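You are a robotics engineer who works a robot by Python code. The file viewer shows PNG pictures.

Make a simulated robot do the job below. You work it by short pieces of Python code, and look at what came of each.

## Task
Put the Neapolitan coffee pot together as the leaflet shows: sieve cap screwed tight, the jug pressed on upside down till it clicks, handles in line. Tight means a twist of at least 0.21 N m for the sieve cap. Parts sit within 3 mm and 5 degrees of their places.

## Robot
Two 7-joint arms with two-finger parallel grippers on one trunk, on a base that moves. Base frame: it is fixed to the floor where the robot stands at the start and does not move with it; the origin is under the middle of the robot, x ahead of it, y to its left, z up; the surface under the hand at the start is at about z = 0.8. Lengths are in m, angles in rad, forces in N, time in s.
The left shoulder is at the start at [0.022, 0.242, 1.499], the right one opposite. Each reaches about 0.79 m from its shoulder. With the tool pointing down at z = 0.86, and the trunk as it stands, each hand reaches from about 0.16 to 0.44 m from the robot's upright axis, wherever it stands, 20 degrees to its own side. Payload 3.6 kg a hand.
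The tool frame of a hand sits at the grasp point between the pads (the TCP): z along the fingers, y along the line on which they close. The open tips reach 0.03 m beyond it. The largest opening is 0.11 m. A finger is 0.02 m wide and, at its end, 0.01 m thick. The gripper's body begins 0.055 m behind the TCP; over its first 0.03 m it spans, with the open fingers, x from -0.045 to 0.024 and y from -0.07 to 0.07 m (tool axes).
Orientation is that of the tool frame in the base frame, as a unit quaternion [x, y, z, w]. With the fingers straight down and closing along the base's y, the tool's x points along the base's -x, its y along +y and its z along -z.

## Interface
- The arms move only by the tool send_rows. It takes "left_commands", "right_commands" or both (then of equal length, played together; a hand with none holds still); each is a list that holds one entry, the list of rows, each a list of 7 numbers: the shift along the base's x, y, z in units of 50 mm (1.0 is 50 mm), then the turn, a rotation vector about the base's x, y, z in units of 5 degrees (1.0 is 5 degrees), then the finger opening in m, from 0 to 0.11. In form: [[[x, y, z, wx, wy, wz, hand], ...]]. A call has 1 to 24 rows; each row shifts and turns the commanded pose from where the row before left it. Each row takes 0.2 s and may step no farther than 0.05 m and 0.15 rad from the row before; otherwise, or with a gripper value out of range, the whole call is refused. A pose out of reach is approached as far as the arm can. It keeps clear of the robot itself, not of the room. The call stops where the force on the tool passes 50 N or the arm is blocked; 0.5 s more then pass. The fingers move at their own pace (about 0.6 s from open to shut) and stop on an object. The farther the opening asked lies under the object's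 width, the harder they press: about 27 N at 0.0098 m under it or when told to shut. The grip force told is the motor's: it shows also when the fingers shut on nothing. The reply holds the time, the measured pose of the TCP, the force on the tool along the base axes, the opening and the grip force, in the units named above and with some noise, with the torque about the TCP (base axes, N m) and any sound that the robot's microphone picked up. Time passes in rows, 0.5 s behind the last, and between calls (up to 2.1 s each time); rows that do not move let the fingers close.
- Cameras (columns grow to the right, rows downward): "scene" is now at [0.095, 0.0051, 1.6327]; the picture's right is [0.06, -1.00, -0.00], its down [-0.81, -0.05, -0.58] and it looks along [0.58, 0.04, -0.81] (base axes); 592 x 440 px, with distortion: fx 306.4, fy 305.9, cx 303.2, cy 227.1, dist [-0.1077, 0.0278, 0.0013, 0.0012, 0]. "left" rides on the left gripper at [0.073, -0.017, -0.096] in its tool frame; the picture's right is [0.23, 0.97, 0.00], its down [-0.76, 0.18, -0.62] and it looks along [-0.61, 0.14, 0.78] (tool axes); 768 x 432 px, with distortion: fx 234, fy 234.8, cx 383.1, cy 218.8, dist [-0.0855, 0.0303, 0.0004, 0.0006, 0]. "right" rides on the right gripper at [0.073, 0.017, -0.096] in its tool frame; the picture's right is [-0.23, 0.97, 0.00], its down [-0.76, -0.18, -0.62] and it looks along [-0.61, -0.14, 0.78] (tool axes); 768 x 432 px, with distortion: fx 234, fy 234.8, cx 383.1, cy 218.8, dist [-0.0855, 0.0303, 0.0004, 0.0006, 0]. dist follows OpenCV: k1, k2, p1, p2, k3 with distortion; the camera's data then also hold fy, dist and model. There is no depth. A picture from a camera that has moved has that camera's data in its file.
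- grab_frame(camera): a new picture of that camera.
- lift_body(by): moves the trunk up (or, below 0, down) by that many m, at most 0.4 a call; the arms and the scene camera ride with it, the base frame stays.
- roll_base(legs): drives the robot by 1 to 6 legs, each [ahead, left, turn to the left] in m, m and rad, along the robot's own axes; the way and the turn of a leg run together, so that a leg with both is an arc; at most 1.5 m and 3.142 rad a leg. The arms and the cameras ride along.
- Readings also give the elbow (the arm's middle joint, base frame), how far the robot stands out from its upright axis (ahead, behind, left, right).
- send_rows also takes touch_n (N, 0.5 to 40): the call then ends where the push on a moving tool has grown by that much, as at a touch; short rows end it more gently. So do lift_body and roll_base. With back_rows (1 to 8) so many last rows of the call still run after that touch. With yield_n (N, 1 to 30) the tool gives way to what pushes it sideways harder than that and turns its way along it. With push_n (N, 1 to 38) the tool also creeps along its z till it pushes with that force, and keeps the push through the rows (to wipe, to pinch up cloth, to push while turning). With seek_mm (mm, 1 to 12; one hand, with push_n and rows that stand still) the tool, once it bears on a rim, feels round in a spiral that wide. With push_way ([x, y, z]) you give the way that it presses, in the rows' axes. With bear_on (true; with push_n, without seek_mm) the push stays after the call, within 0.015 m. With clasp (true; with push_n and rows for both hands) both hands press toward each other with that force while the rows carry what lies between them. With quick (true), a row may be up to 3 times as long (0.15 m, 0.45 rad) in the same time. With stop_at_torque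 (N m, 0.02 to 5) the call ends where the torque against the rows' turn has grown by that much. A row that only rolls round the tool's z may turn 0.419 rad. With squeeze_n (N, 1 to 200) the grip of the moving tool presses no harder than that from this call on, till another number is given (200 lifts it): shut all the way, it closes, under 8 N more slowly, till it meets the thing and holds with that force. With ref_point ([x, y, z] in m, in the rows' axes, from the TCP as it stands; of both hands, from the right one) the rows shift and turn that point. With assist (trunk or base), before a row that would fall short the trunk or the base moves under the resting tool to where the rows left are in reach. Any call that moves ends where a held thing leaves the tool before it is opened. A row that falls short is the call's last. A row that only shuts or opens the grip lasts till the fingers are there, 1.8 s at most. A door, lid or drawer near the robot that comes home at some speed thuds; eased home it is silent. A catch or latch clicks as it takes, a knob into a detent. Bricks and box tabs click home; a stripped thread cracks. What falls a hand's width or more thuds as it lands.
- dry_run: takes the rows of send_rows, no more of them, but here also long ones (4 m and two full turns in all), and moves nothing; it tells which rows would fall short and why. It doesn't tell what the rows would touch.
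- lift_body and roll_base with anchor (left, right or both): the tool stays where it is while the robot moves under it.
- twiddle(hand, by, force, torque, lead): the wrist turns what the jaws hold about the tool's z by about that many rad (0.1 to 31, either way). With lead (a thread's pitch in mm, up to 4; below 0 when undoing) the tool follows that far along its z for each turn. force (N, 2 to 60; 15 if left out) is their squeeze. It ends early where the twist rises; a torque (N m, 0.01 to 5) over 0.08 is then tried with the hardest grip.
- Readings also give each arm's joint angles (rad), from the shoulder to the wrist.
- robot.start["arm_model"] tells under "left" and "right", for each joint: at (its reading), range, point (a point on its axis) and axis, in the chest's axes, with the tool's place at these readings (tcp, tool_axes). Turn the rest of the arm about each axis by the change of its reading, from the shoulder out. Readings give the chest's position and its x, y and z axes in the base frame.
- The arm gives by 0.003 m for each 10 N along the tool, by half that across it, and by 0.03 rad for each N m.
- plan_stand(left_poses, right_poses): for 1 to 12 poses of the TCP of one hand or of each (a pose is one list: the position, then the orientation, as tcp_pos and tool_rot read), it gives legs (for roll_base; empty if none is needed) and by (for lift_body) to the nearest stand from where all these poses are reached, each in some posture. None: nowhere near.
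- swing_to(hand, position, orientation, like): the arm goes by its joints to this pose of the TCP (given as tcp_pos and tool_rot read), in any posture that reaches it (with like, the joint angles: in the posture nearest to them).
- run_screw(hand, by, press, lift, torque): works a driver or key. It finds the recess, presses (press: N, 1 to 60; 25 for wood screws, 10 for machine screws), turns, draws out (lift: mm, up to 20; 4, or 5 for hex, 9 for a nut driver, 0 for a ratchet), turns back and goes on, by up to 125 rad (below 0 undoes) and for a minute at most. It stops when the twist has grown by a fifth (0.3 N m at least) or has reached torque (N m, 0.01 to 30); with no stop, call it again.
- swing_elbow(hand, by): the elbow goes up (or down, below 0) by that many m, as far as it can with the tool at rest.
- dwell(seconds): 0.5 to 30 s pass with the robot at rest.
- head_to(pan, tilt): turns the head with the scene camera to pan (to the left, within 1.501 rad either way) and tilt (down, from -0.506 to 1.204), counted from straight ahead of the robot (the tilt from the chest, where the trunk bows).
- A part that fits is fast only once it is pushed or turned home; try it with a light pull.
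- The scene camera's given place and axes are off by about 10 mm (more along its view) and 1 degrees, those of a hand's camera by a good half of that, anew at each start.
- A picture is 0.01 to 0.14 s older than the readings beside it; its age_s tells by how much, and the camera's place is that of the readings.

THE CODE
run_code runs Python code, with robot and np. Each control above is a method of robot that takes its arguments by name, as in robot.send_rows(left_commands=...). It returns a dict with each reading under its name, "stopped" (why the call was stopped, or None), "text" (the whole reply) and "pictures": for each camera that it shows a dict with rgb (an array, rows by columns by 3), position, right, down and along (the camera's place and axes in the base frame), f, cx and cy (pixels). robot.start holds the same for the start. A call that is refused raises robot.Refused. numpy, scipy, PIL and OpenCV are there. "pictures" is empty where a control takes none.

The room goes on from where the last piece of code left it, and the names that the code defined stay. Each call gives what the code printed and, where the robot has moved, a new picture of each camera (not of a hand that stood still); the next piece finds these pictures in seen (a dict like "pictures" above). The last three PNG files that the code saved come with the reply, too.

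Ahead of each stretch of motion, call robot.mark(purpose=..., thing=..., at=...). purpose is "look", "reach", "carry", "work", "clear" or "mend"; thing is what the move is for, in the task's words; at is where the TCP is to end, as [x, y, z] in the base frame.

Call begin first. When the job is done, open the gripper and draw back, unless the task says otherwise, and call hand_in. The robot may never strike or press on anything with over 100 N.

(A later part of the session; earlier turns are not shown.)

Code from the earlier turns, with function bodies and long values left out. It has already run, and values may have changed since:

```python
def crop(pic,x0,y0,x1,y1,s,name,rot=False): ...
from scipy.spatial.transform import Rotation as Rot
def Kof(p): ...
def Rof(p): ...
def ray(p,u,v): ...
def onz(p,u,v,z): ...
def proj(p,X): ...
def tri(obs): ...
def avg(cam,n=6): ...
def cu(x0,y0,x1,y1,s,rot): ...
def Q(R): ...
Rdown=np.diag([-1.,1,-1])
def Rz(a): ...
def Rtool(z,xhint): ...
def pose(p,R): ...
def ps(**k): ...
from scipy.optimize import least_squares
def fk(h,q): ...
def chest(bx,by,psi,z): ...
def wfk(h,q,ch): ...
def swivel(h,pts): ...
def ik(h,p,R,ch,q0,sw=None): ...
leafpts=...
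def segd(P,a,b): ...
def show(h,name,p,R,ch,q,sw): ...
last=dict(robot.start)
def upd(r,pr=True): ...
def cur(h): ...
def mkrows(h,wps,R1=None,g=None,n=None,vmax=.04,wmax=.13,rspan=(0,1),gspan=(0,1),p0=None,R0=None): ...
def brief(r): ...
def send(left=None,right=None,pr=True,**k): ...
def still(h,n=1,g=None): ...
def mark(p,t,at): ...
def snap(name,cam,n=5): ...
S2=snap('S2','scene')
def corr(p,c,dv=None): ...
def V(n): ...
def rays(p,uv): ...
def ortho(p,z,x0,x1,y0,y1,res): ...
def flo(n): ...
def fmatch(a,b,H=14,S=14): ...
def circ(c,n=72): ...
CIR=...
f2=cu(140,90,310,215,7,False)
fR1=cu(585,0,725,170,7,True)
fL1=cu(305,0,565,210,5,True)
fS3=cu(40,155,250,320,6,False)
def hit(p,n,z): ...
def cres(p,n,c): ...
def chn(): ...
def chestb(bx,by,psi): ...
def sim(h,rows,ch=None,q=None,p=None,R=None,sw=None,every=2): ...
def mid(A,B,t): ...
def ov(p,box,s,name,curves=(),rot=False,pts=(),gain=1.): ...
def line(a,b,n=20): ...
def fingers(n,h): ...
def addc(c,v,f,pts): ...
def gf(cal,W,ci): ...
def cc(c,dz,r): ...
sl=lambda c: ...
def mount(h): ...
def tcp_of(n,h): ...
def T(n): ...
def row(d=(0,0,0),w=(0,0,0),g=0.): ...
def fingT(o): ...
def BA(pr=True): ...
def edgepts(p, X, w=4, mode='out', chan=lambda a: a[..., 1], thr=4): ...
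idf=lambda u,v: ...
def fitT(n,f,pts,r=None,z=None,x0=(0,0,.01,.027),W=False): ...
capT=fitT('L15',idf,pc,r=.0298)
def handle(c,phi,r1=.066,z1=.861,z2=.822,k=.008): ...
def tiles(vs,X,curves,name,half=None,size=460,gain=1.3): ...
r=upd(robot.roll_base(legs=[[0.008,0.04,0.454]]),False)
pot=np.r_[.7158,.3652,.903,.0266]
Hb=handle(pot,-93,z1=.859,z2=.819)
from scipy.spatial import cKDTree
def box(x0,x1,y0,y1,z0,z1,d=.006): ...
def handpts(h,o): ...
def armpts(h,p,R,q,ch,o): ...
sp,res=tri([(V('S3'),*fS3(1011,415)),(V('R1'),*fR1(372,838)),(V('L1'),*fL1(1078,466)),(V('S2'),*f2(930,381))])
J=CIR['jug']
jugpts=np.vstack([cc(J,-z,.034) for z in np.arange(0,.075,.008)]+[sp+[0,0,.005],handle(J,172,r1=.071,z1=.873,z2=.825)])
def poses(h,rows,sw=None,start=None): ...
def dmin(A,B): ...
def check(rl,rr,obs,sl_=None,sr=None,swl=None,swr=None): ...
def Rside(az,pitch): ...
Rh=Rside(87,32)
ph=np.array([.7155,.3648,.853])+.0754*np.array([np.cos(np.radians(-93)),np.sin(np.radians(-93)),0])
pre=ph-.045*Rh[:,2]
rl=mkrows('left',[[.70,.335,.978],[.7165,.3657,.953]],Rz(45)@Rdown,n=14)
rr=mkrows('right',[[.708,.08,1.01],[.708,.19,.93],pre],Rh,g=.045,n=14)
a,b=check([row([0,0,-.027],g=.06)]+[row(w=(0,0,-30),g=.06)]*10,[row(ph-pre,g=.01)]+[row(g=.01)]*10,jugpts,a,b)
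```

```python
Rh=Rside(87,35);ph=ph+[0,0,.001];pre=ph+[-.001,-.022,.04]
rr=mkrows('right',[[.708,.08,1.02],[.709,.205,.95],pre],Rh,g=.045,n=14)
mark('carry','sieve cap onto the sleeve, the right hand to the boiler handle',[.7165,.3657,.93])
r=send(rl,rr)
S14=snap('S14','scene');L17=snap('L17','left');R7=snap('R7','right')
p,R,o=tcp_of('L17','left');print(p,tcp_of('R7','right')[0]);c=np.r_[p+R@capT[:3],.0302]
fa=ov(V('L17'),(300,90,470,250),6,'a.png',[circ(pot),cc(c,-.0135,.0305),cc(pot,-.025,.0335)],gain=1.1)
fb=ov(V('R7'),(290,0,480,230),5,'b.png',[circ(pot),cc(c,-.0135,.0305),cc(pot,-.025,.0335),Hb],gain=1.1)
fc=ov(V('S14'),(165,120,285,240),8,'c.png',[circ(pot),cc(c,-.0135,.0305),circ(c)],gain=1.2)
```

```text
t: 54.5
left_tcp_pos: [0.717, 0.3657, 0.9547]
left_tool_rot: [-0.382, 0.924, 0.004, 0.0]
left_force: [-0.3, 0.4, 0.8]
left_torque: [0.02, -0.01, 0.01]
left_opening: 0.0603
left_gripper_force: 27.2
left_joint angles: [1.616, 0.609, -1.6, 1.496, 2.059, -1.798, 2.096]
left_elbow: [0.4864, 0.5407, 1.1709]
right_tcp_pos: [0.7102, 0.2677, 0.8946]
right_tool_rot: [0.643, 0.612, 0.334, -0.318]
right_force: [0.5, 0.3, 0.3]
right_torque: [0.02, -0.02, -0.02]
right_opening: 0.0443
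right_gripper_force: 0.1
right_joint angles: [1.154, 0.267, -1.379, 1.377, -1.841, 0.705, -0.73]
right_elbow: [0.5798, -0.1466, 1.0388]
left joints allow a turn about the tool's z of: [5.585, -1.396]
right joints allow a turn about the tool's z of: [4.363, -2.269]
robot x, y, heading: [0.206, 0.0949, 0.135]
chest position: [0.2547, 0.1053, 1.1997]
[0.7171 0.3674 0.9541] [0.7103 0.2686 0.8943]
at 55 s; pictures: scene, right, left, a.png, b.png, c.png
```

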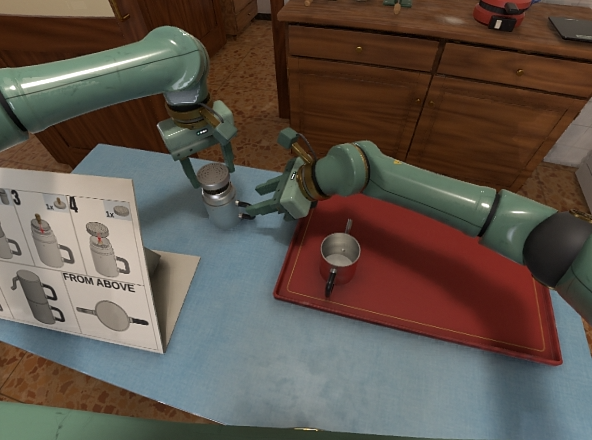

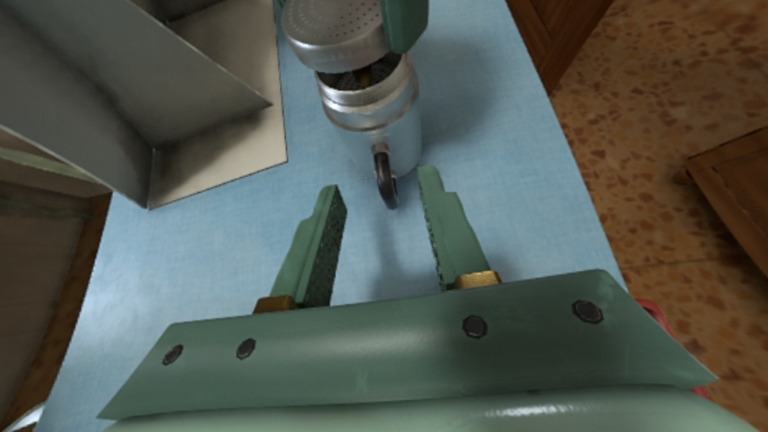

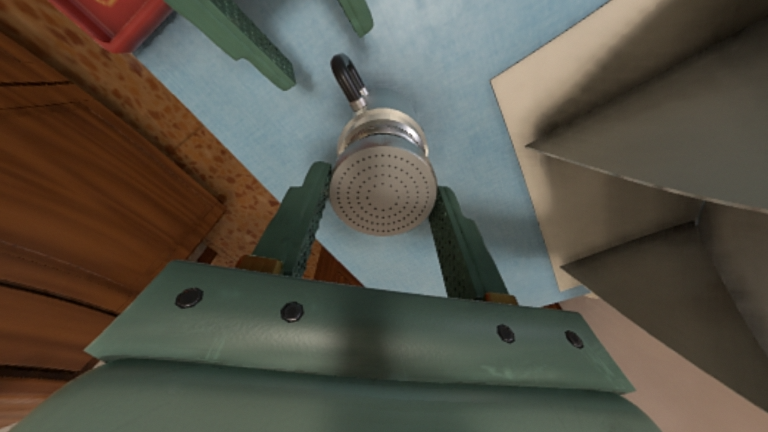

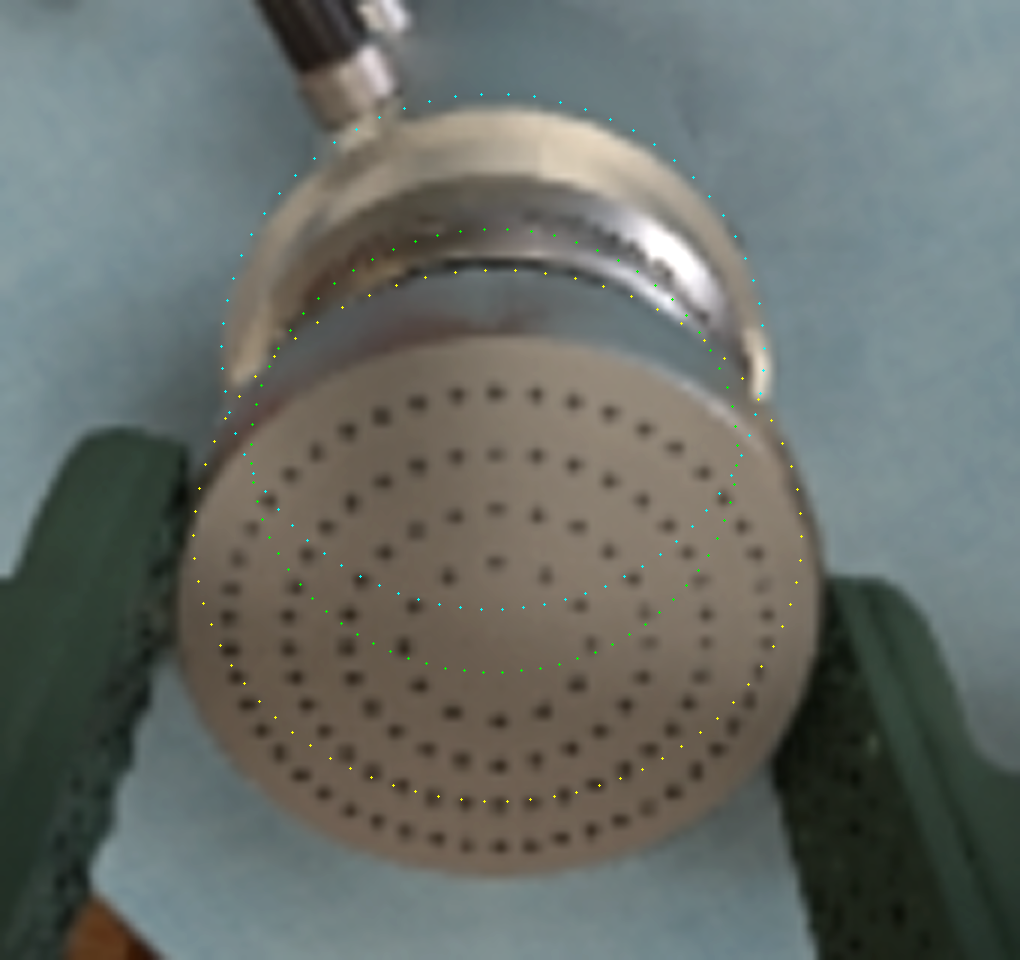

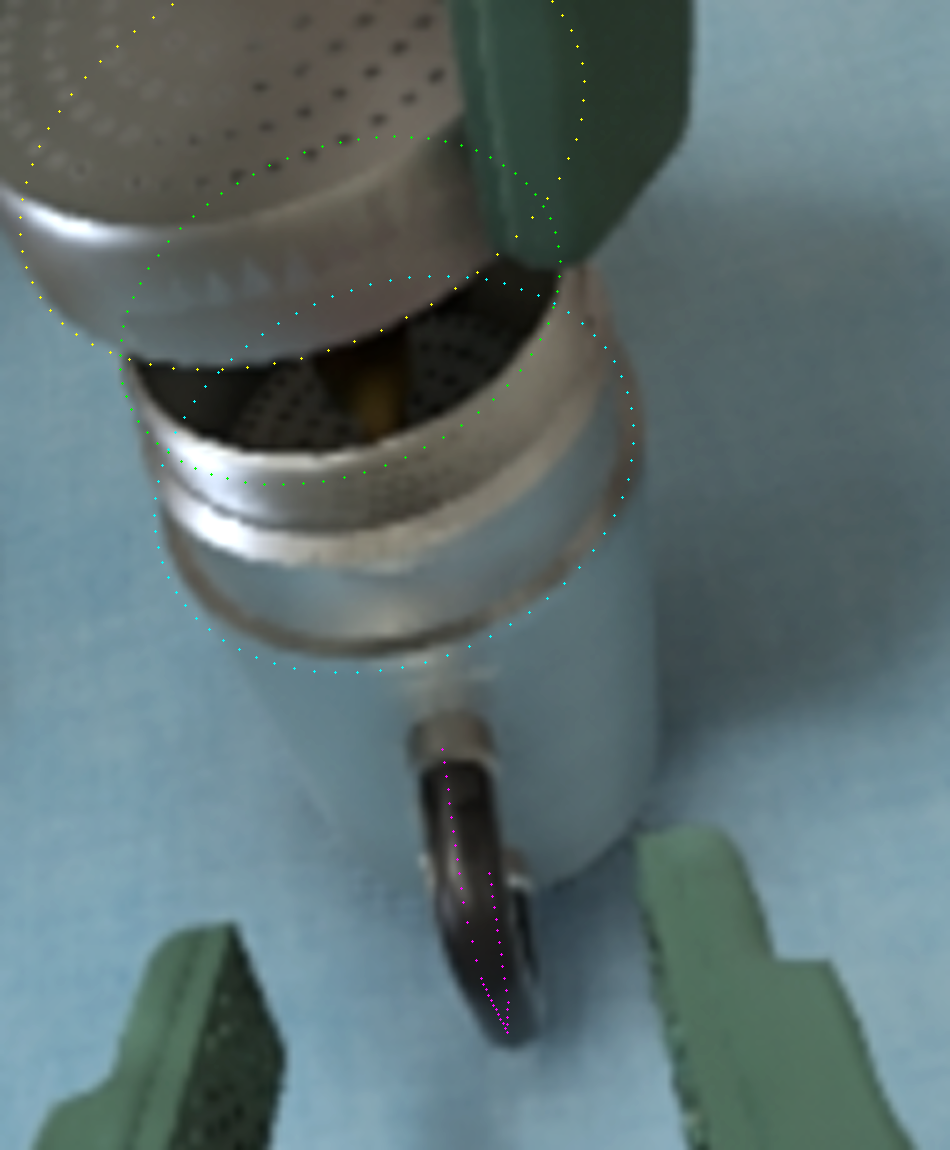

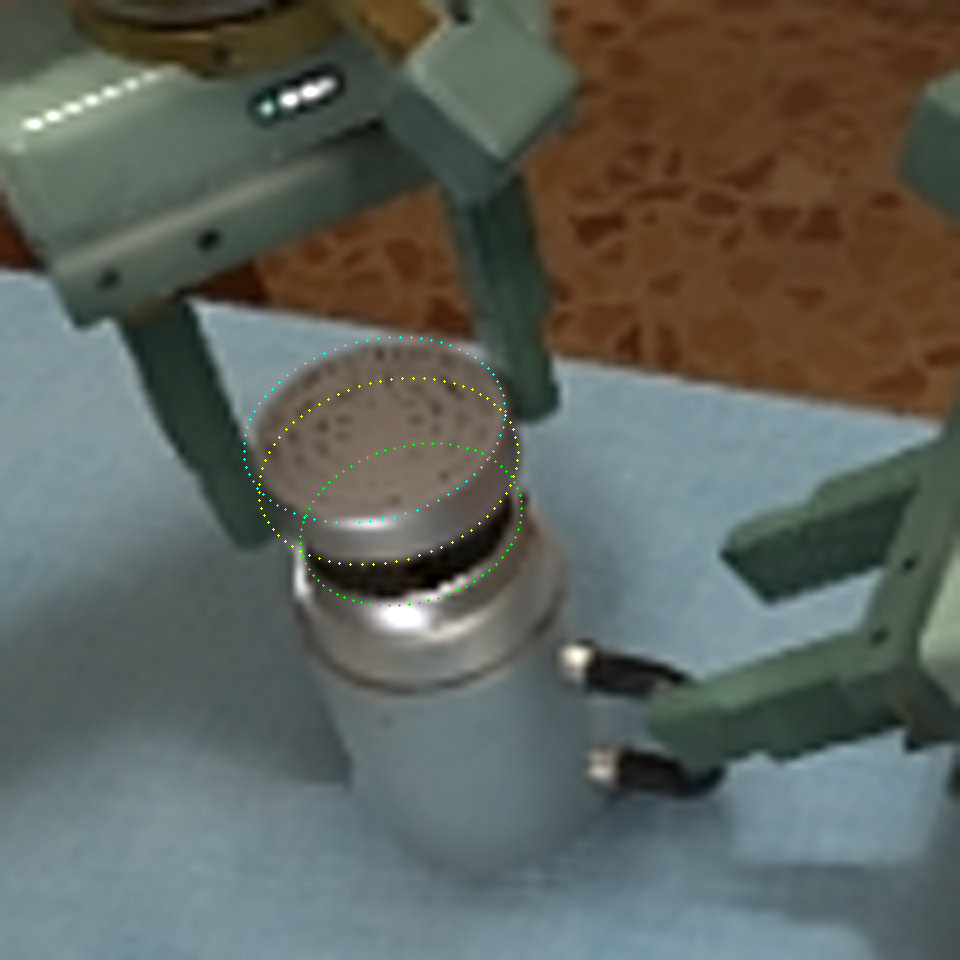

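```python
tg=ph+[.0012,.001,0];mark('reach','handle of the boiler, to hold it',tg)
rr=mkrows('right',[tg],Rh,g=.024,vmax=.015)
r=send(right=rr,pr=False);print(r['right_tcp_pos'],r['right_force'],r['right_opening'],r['stopped'])
R8=snap('R8','right',3)
p,R,o=tcp_of('R8','right')
midp=(line([0,0,.03],[0,0,-.03])@R.T+p)
Hm=handle(pot+[0,.001,0,0],-93,z1=.859,z2=.819);Hm=Hm-np.outer((Hm-p)@R[:,1],R[:,1])
fb=ov(V('R8'),(310,90,470,260),6,'b.png',[Hm,fingers('R8','right')],gain=1.3)
```

```text
[0.7107, 0.2893, 0.8543] [0.0, -0.5, -0.4] 0.0228 None
at 57 s; pictures: scene, right, b.png
```

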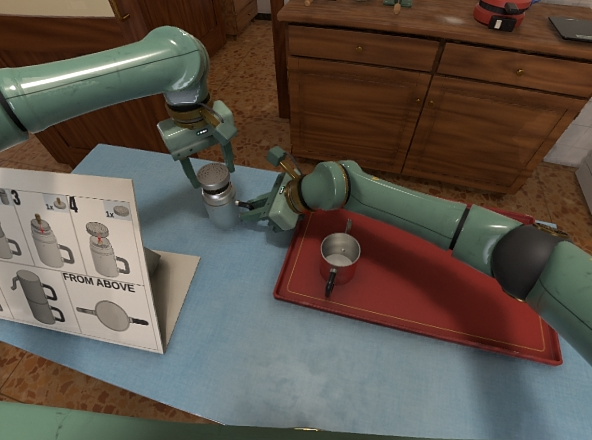

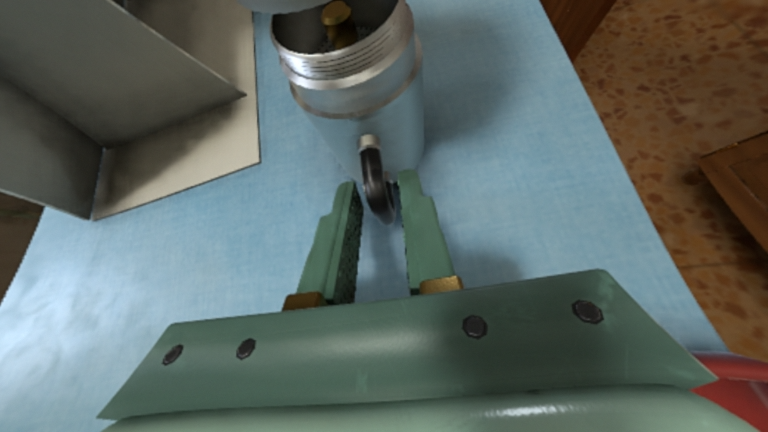

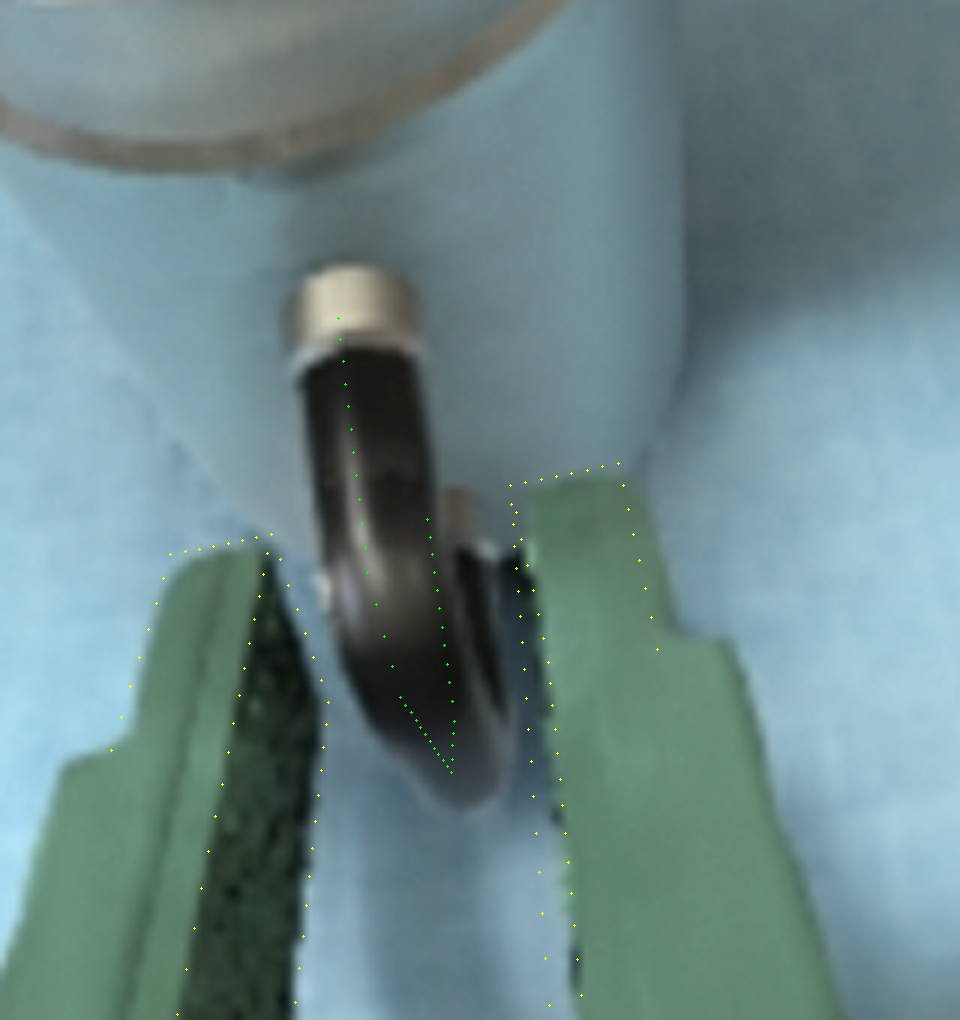

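```python
r=send(right=[row([.0007,0,0],g=0),row(g=0)],pr=False);print(r['right_tcp_pos'],r['right_force'],r['right_torque'],r['right_opening'],r['right_gripper_force'])
S15=snap('S15','scene');L18=snap('L18','left');R9=snap('R9','right')
fa=ov(T('L18'),(320,95,450,175),10,'a.png',[],gain=1.1)
fb=ov(V('R9'),(230,0,440,130),7,'b.png',[],gain=1.2)
fc=ov(V('S15'),(185,155,250,215),16,'c.png',[],gain=1.2)
```

```text
[0.7116, 0.2899, 0.8537] [-0.8, -0.4, 0.7] [-0.08, -0.01, 0.0] 0.0105 26.8
at 58 s; pictures: scene, right, a.png, b.png, c.png
```

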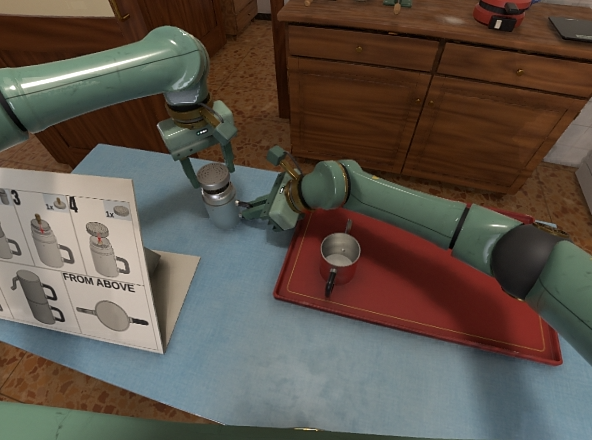

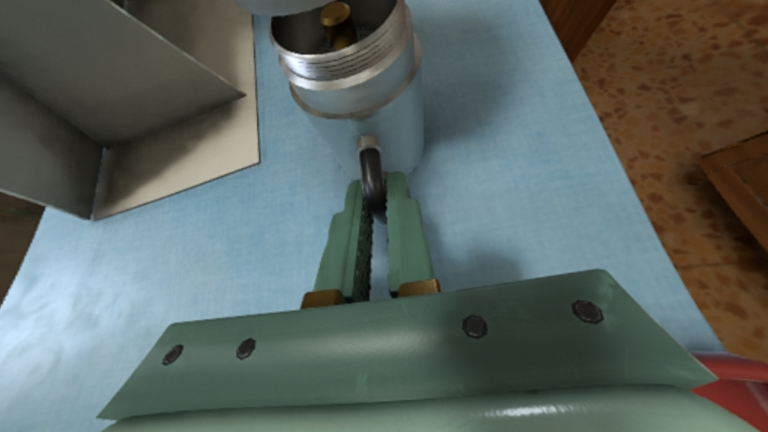

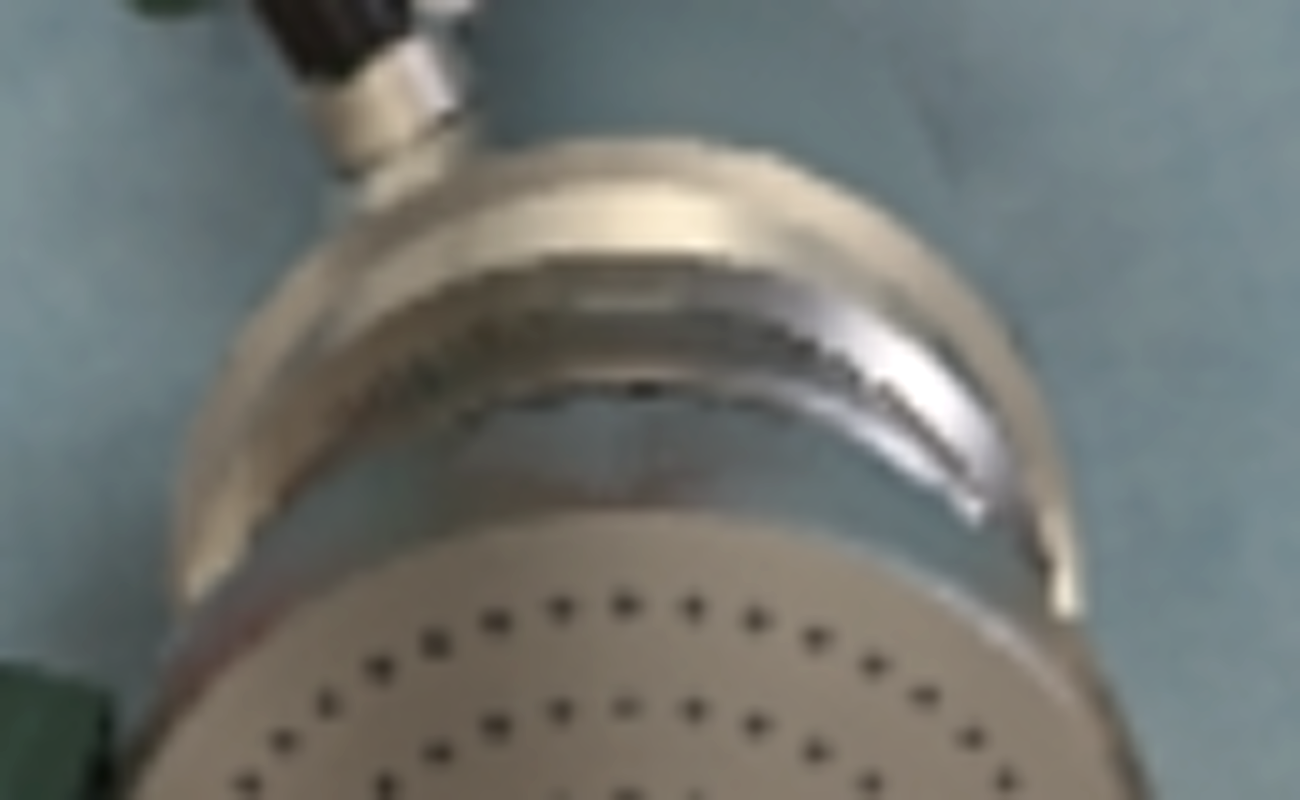

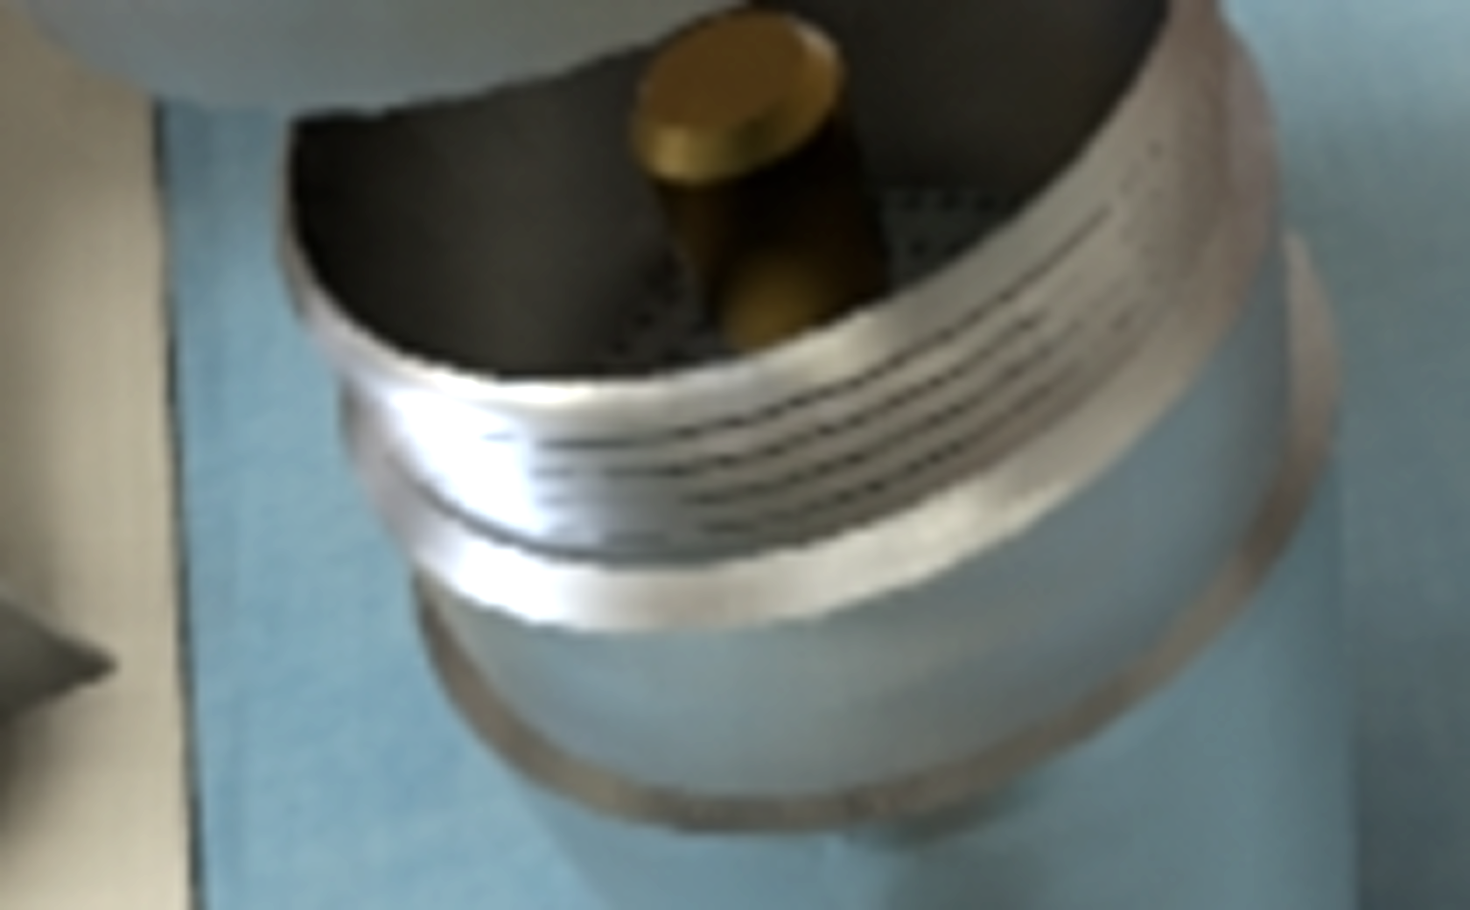

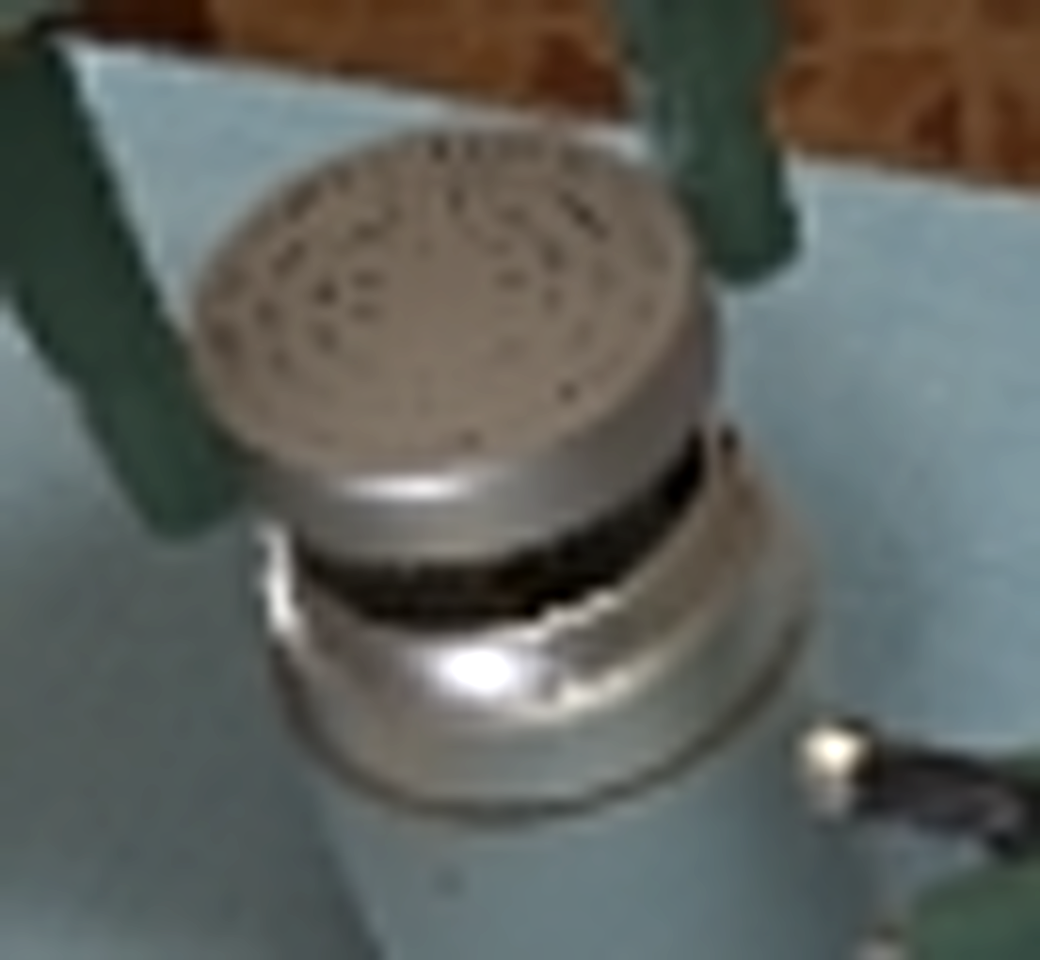

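```python
f7=cu(290,0,480,230,5,False)
OB=[('L18',fa,'fl',[(173,520),(215,385),(300,262),(640,135),(830,182),(970,290),(1050,430),(1085,580)]),
('L18',idf,'ct',list(edgepts(T('L18'),circ(capT,24),3))),
('R7',f7,'fl',[(163,520),(205,605),(280,648),(360,655),(470,632),(560,572),(620,505),(645,430)]),
('R7',f7,'ni',[(128,360),(170,418),(230,446),(310,453),(400,432),(480,383),(535,325),(560,270)]),
('R7',f7,'cb',[(20,245),(75,328),(130,358),(210,368),(320,348),(410,320),(495,262)]),
('R9',fb,'ni',[(292,130),(305,255),(390,345),(500,376),(640,378),(780,345),(900,293),(1040,195),(1130,85),(1170,10)]),
('R9',fb,'fl',[(418,610),(500,750),(640,820),(800,832),(1000,792),(1160,700),(1280,560),(1337,400)]),
('R9',fb,'cb',[(20,15),(100,78),(200,107),(330,114),(480,90),(620,45),(720,3)]),
('S15',fc,'ct',[(192,340),(270,205),(400,140),(520,128),(650,175),(697,260),(640,375),(520,452),(390,480),(260,450)]),
('S15',fc,'fl',[(270,640),(330,755),(480,825),(640,795),(760,710),(815,590)]),
('S15',fc,'ni',[(290,550),(360,612),(480,630),(620,595),(695,510),(705,440)]),
('S15',fc,'cb',[(290,540),(400,568),(540,548),(650,490),(718,370)])]
vs=['L18','R7','R9','S15'];WV={v:V(v) for v in vs};OBn=[(v,k,rays(WV[v],[f(*x) for x in P_])) for v,f,k,P_ in OB]
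def g(x,det=False):
    d=x[:3];rf,zf,rn,rb,hb=x[3:8];out=[]
    for v,k,n in OBn:
        c=pot[:3]+x[8+3*vs.index(v):11+3*vs.index(v)]
        C={'fl':np.r_[c+[0,0,zf],rf],'ni':np.r_[c,rn],'ct':np.r_[c+d,.0298],'cb':np.r_[c+d-[0,0,hb],rb]}[k];out.append(cres(WV[v],n,C))
    if det:return out
    return np.r_[np.concatenate(out),x[8:]/.004,(rf-.0335)/.0006,(rb-.0304)/.0004]
s=least_squares(g,np.r_[0,0,.031,.0335,-.025,.026,.0304,.0135,np.zeros(12)],x_scale=.001,loss='soft_l1',f_scale=.5)
print(s.x[:8],s.x[8:].reshape(-1,3),[round(np.abs(e).mean(),2) for e in g(s.x,True)],np.sqrt(np.diag(np.linalg.inv(s.jac.T@s.jac)))[:3]*.4)
print(cur('left')[1][:,2],tcp_of('L18','left')[1][:,2])
```

```text
[-0.0004 -0.0002  0.0299  0.0337 -0.0259  0.0261  0.0308  0.0133] [[ 0.0009  0.0018  0.0013]
 [ 0.0015  0.0021  0.0011]
 [ 0.0018  0.0004  0.0002]
 [ 0.0022  0.0015 -0.0002]] [np.float64(0.32), np.float64(0.58), np.float64(0.33), np.float64(0.31), np.float64(0.54), np.float64(0.26), np.float64(0.58), np.float64(0.39), np.float64(0.44), np.float64(0.24), np.float64(0.23), np.float64(0.19)] [0.0002 0.0003 0.0007]
[-0.0031  0.0074 -1.    ] [-0.0011  0.0066 -1.    ]
at 58 s; pictures: none, as the robot has not moved
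```

```python
mark('carry','sieve cap onto the sleeve',[.7174,.366,.929])
G=.04
r=send([row([.0004,.0002,-.005],w=(-.4,-.1,0),g=G)]+[row([0,0,-.005],g=G)]+[row([0,0,-.004],g=G)]*6,touch_n=4)
R10=snap('R10','right');S16=snap('S16','scene');L19=snap('L19','left',3)
fb=ov(V('R10'),(230,0,440,130),7,'b.png',[],gain=1.2)
fc=ov(V('S16'),(185,155,250,215),14,'c.png',[],gain=1.2)
fitT('L19',idf,edgepts(T('L19'),circ(capT),4),r=.0298)
```

```text
t: 59.5
left_tcp_pos: [0.7173, 0.3675, 0.9317]
left_tool_rot: [-0.383, 0.924, 0.0, -0.001]
left_force: [0.2, 2.0, -0.5]
left_torque: [0.05, -0.03, 0.03]
left_opening: 0.0603
left_gripper_force: 27.0
left_joint angles: [1.569, 0.607, -1.597, 1.482, 2.007, -1.751, 2.066]
left_elbow: [0.4853, 0.5363, 1.1601]
right_tcp_pos: [0.7114, 0.2897, 0.8536]
right_tool_rot: [0.645, 0.609, 0.339, -0.314]
right_force: [-0.5, -1.5, -0.7]
right_torque: [-0.01, 0.05, 0.03]
right_opening: 0.0105
right_gripper_force: 27.4
right_joint angles: [1.094, 0.159, -1.377, 1.197, -1.789, 0.654, -0.852]
right_elbow: [0.5649, -0.1184, 1.0204]
left joints allow a turn about the tool's z of: [5.236, -1.047]
robot x, y, heading: [0.206, 0.0949, 0.135]
chest position: [0.2548, 0.1054, 1.1997]
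stopped in row 7 (left hand): the force on the tool changed by as much as was asked; the commanded pose now lies on the row's line, as far along as the tool got
L19 [0.0007 0.0001 0.0205 0.0298] med 0.33 max 2.1
at 59 s; pictures: scene, left, b.png, c.png
```

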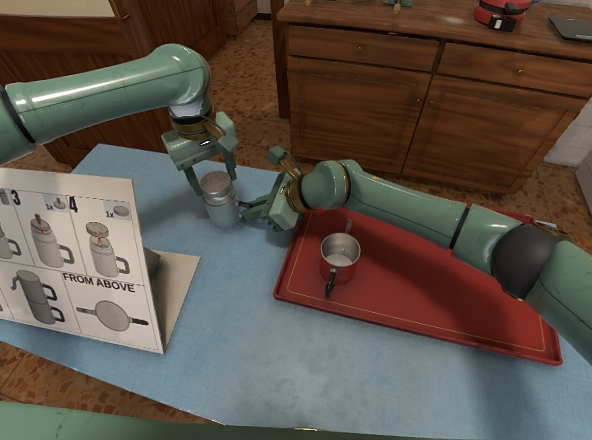

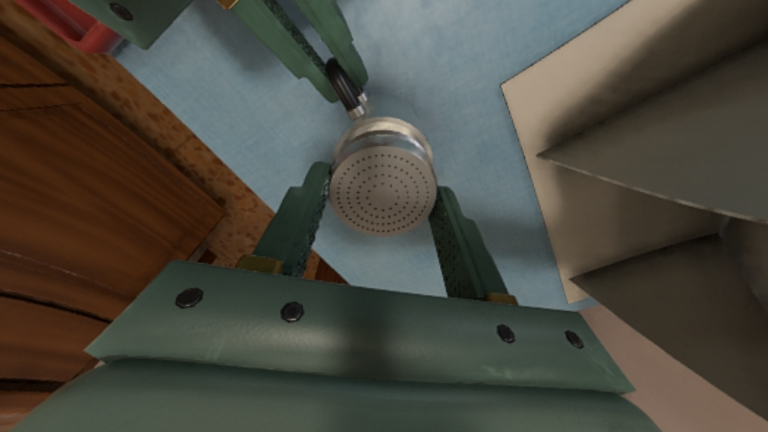

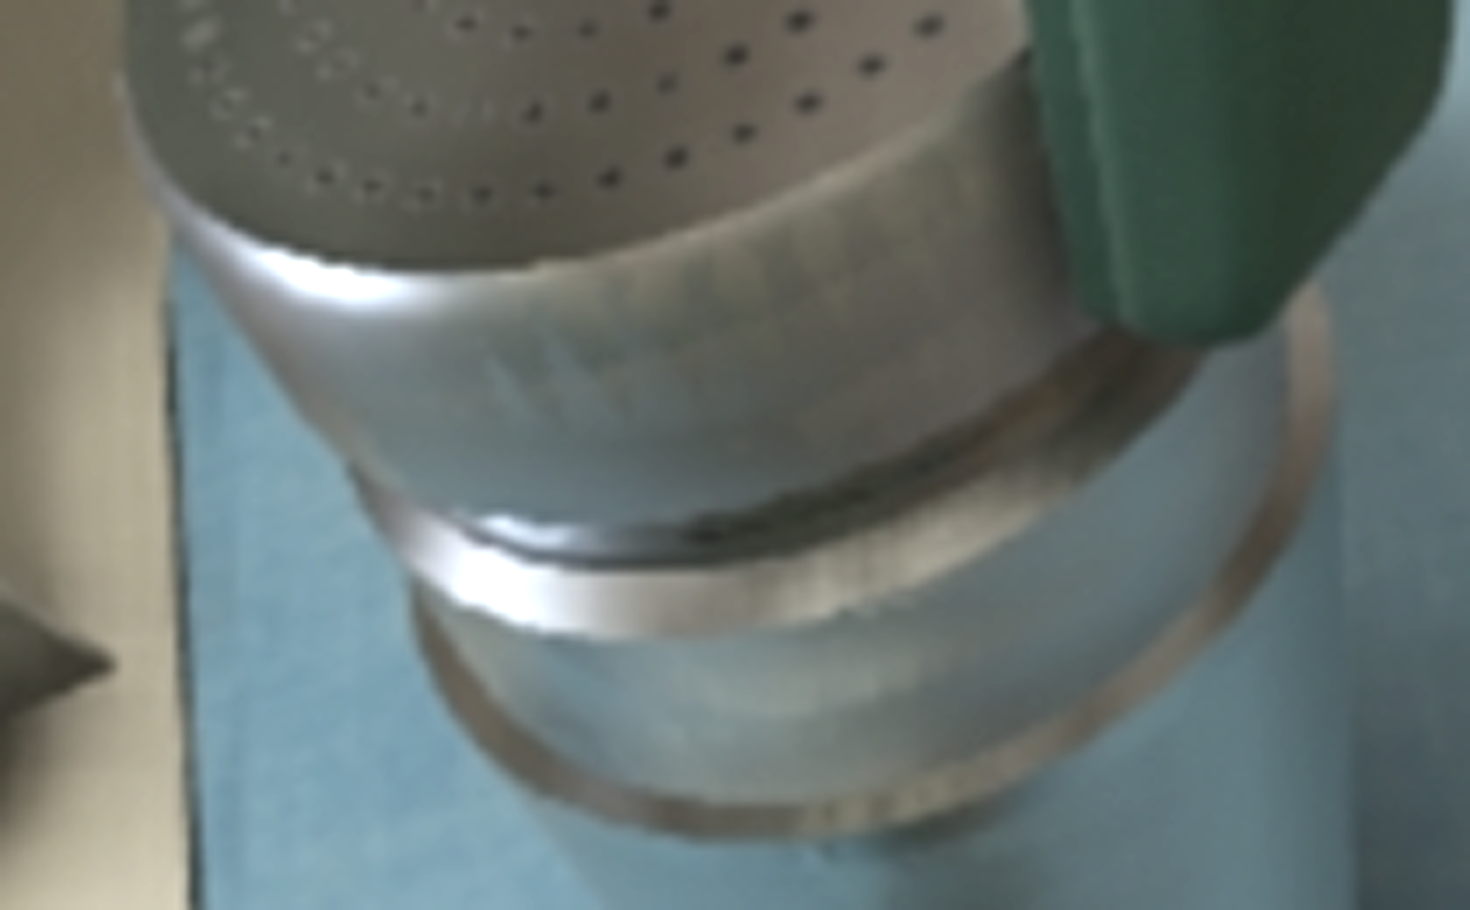

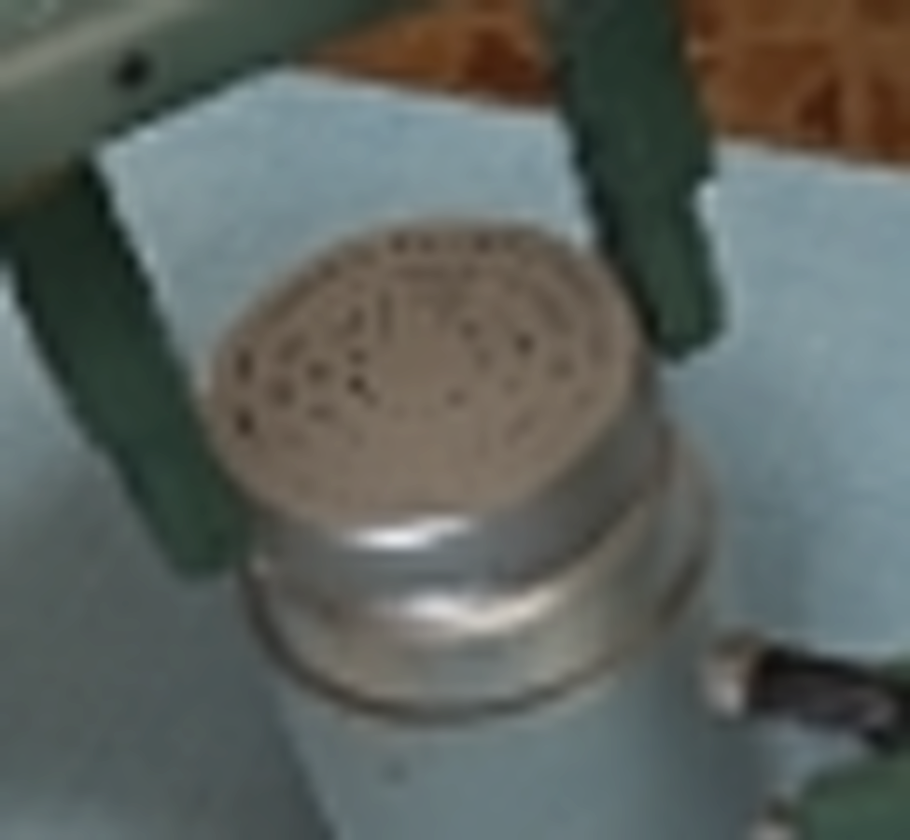

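```python
mark('work','screw the sieve cap tight',[.7173,.367,.927])
r=send([row([0,.0002,0],w=(0,0,-6),g=G)]+[row(w=(0,0,-12),g=G)]*15,push_n=12,stop_at_torque=.28)
R11=snap('R11','right');L20=snap('L20','left',3)
fb=ov(V('R11'),(230,0,440,130),7,'b.png',[],gain=1.2)
fitT('L20',idf,edgepts(T('L20'),circ(capT),4),r=.0298)
```

```text
t: 63.2
left_tcp_pos: [0.7176, 0.3668, 0.9284]
left_tool_rot: [0.942, 0.335, 0.002, 0.0]
left_force: [-3.0, -0.8, 9.0]
left_torque: [0.05, 0.24, 0.03]
left_opening: 0.0602
left_gripper_force: 27.2
left_joint angles: [1.318, 0.569, -1.216, 1.475, 1.922, -2.053, -1.08]
left_elbow: [0.479, 0.5272, 1.0985]
right_tcp_pos: [0.7112, 0.2898, 0.8537]
right_tool_rot: [0.646, 0.608, 0.338, -0.315]
right_force: [0.7, 0.8, -0.8]
right_torque: [-0.02, 0.12, -0.1]
right_opening: 0.0105
right_gripper_force: 26.8
right_joint angles: [1.093, 0.157, -1.377, 1.192, -1.789, 0.653, -0.848]
right_elbow: [0.5717, -0.1159, 1.0226]
left joints allow a turn about the tool's z of: [2.094, -4.538]
the left forearm leant on something, up to 21 N
robot x, y, heading: [0.2061, 0.095, 0.135]
chest position: [0.2548, 0.1059, 1.1989]
L20 [ 0.0005 -0.0001  0.0188  0.0298] med 0.39 max 2.1
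at 63 s; pictures: scene, left, b.png
```

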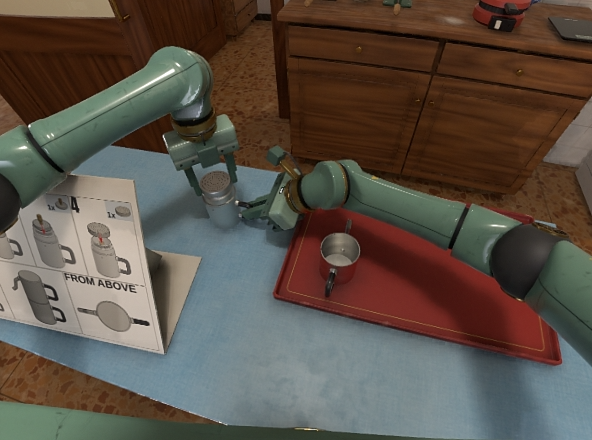

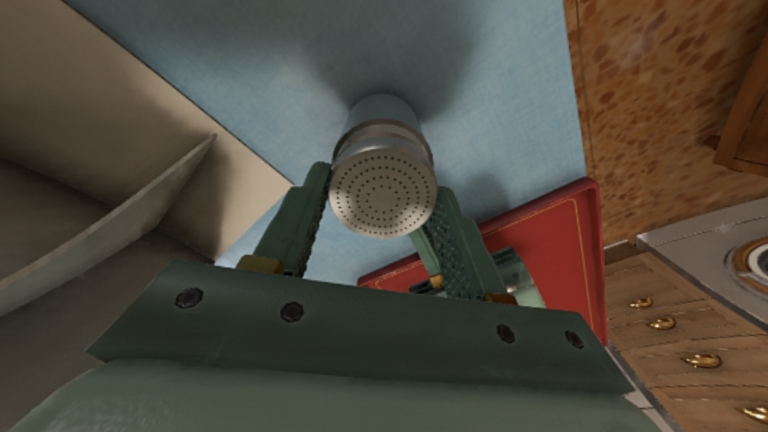

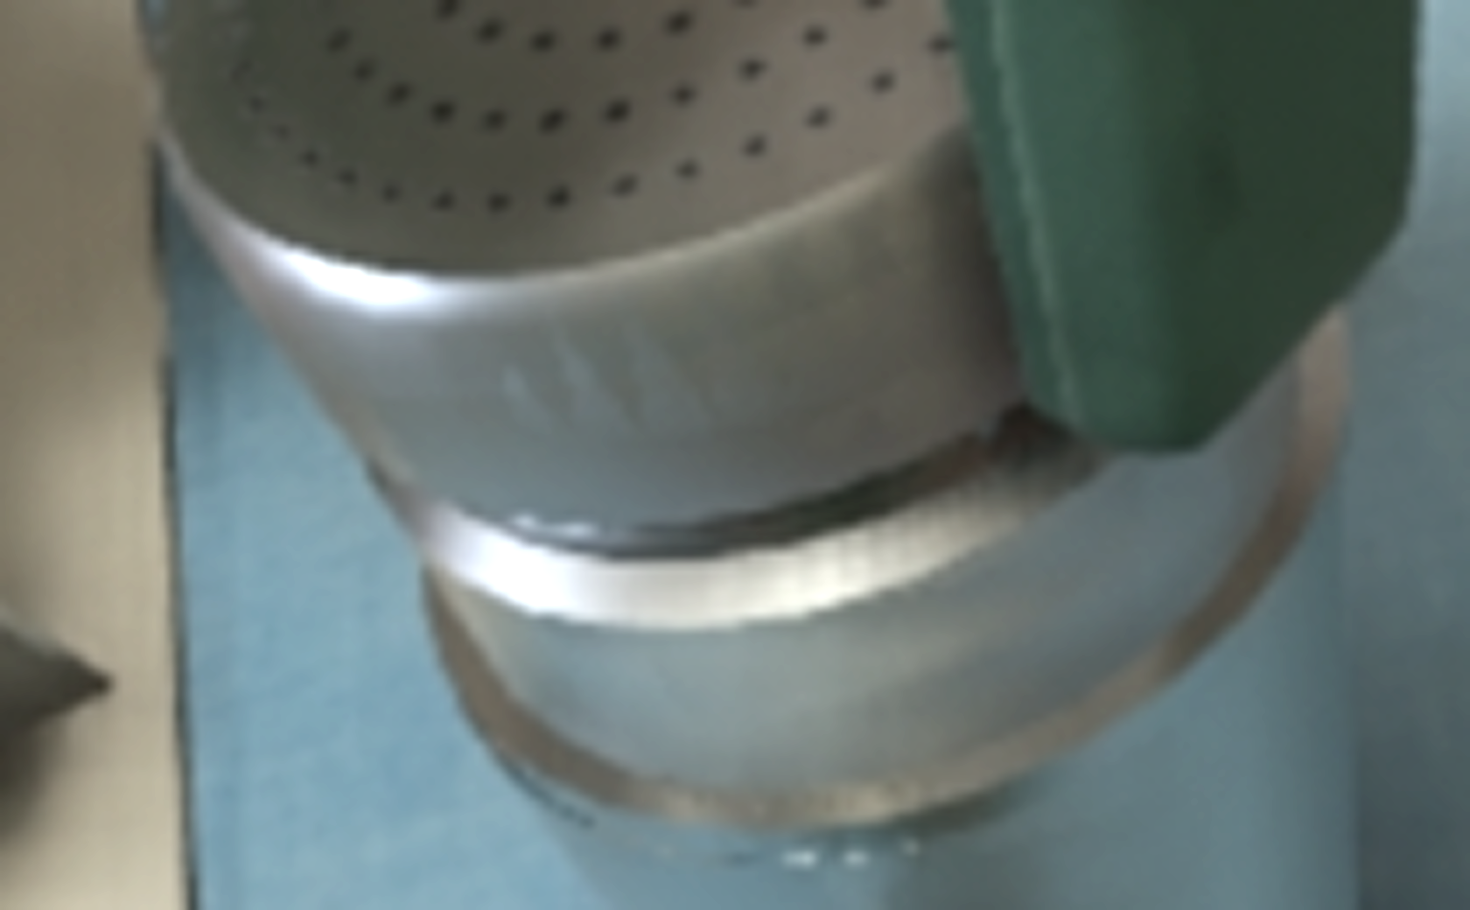

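```python
mark('mend','raise the left elbow off the leaflet',cur('left')[0])
r=upd(robot.swing_elbow(hand='left',by=0.13),False);brief(r)
print(swivel('left',wfk('left',r['left_joint angles'],chn())[2]))
```

```text
t: 64.6
left_tcp_pos: [0.7176, 0.3664, 0.9283]
left_tool_rot: [0.943, 0.332, 0.001, -0.001]
left_force: [-0.9, 1.7, 11.5]
left_torque: [0.09, 0.03, 0.0]
left_opening: 0.0602
left_gripper_force: 27.2
left_joint angles: [1.88, 0.527, -2.1, 1.477, 2.159, -1.36, -1.354]
left_elbow: [0.4988, 0.5183, 1.2325]
right_tcp_pos: [0.7111, 0.2896, 0.8535]
right_tool_rot: [0.646, 0.609, 0.337, -0.314]
right_force: [1.1, -0.4, 0.4]
right_torque: [-0.17, 0.09, -0.05]
right_opening: 0.0105
right_gripper_force: 27.0
right_joint angles: [1.094, 0.157, -1.379, 1.194, -1.791, 0.654, -0.846]
right_elbow: [0.5649, -0.1147, 1.0223]
the left forearm leant on something, up to 18 N
robot x, y, heading: [0.206, 0.0949, 0.135]
chest position: [0.2549, 0.1059, 1.1987]
115.1048833724918
at 65 s; pictures: scene
```

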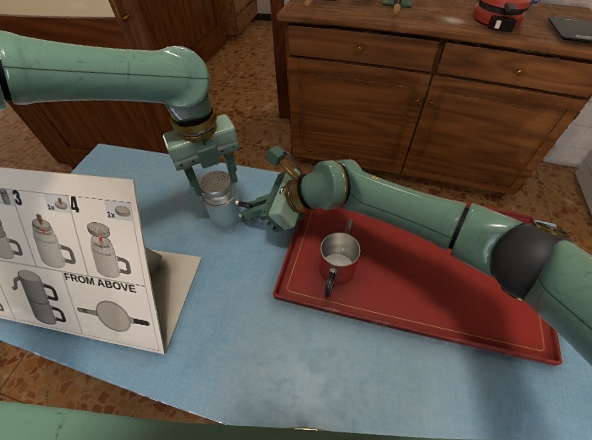

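```python
mark('work','screw the sieve cap tight',[.7173,.367,.927])
r=send([row([0,0,-.00005],w=(0,0,-9),g=G)]*10,stop_at_torque=.28)
R12=snap('R12','right');L21=snap('L21','left',3)
fb=ov(V('R12'),(230,0,440,130),7,'b.png',[],gain=1.2)
fitT('L21',idf,edgepts(T('L21'),circ(capT),4),r=.0298)
```

```text
t: 67.0
left_tcp_pos: [0.7173, 0.3663, 0.9293]
left_tool_rot: [0.902, -0.431, 0.001, -0.001]
left_force: [-0.7, 1.2, 11.4]
left_torque: [0.0, 0.18, 0.06]
left_opening: 0.0602
left_gripper_force: 27.2
left_joint angles: [1.737, 0.583, -1.868, 1.478, 2.07, -1.536, -2.84]
left_elbow: [0.4912, 0.5312, 1.1986]
right_tcp_pos: [0.7111, 0.2895, 0.8534]
right_tool_rot: [0.646, 0.608, 0.338, -0.315]
right_force: [0.0, -1.1, 0.7]
right_torque: [-0.09, 0.06, -0.07]
right_opening: 0.0105
right_gripper_force: 27.1
right_joint angles: [1.094, 0.159, -1.377, 1.197, -1.791, 0.653, -0.846]
right_elbow: [0.5684, -0.1151, 1.0216]
left joints allow a turn about the tool's z of: [0.175, -6.109]
robot x, y, heading: [0.2061, 0.0949, 0.135]
chest position: [0.2551, 0.1062, 1.1985]
L21 [ 0.0003 -0.0001  0.0185  0.0298] med 0.25 max 2.1
at 67 s; pictures: scene, left, b.png
```

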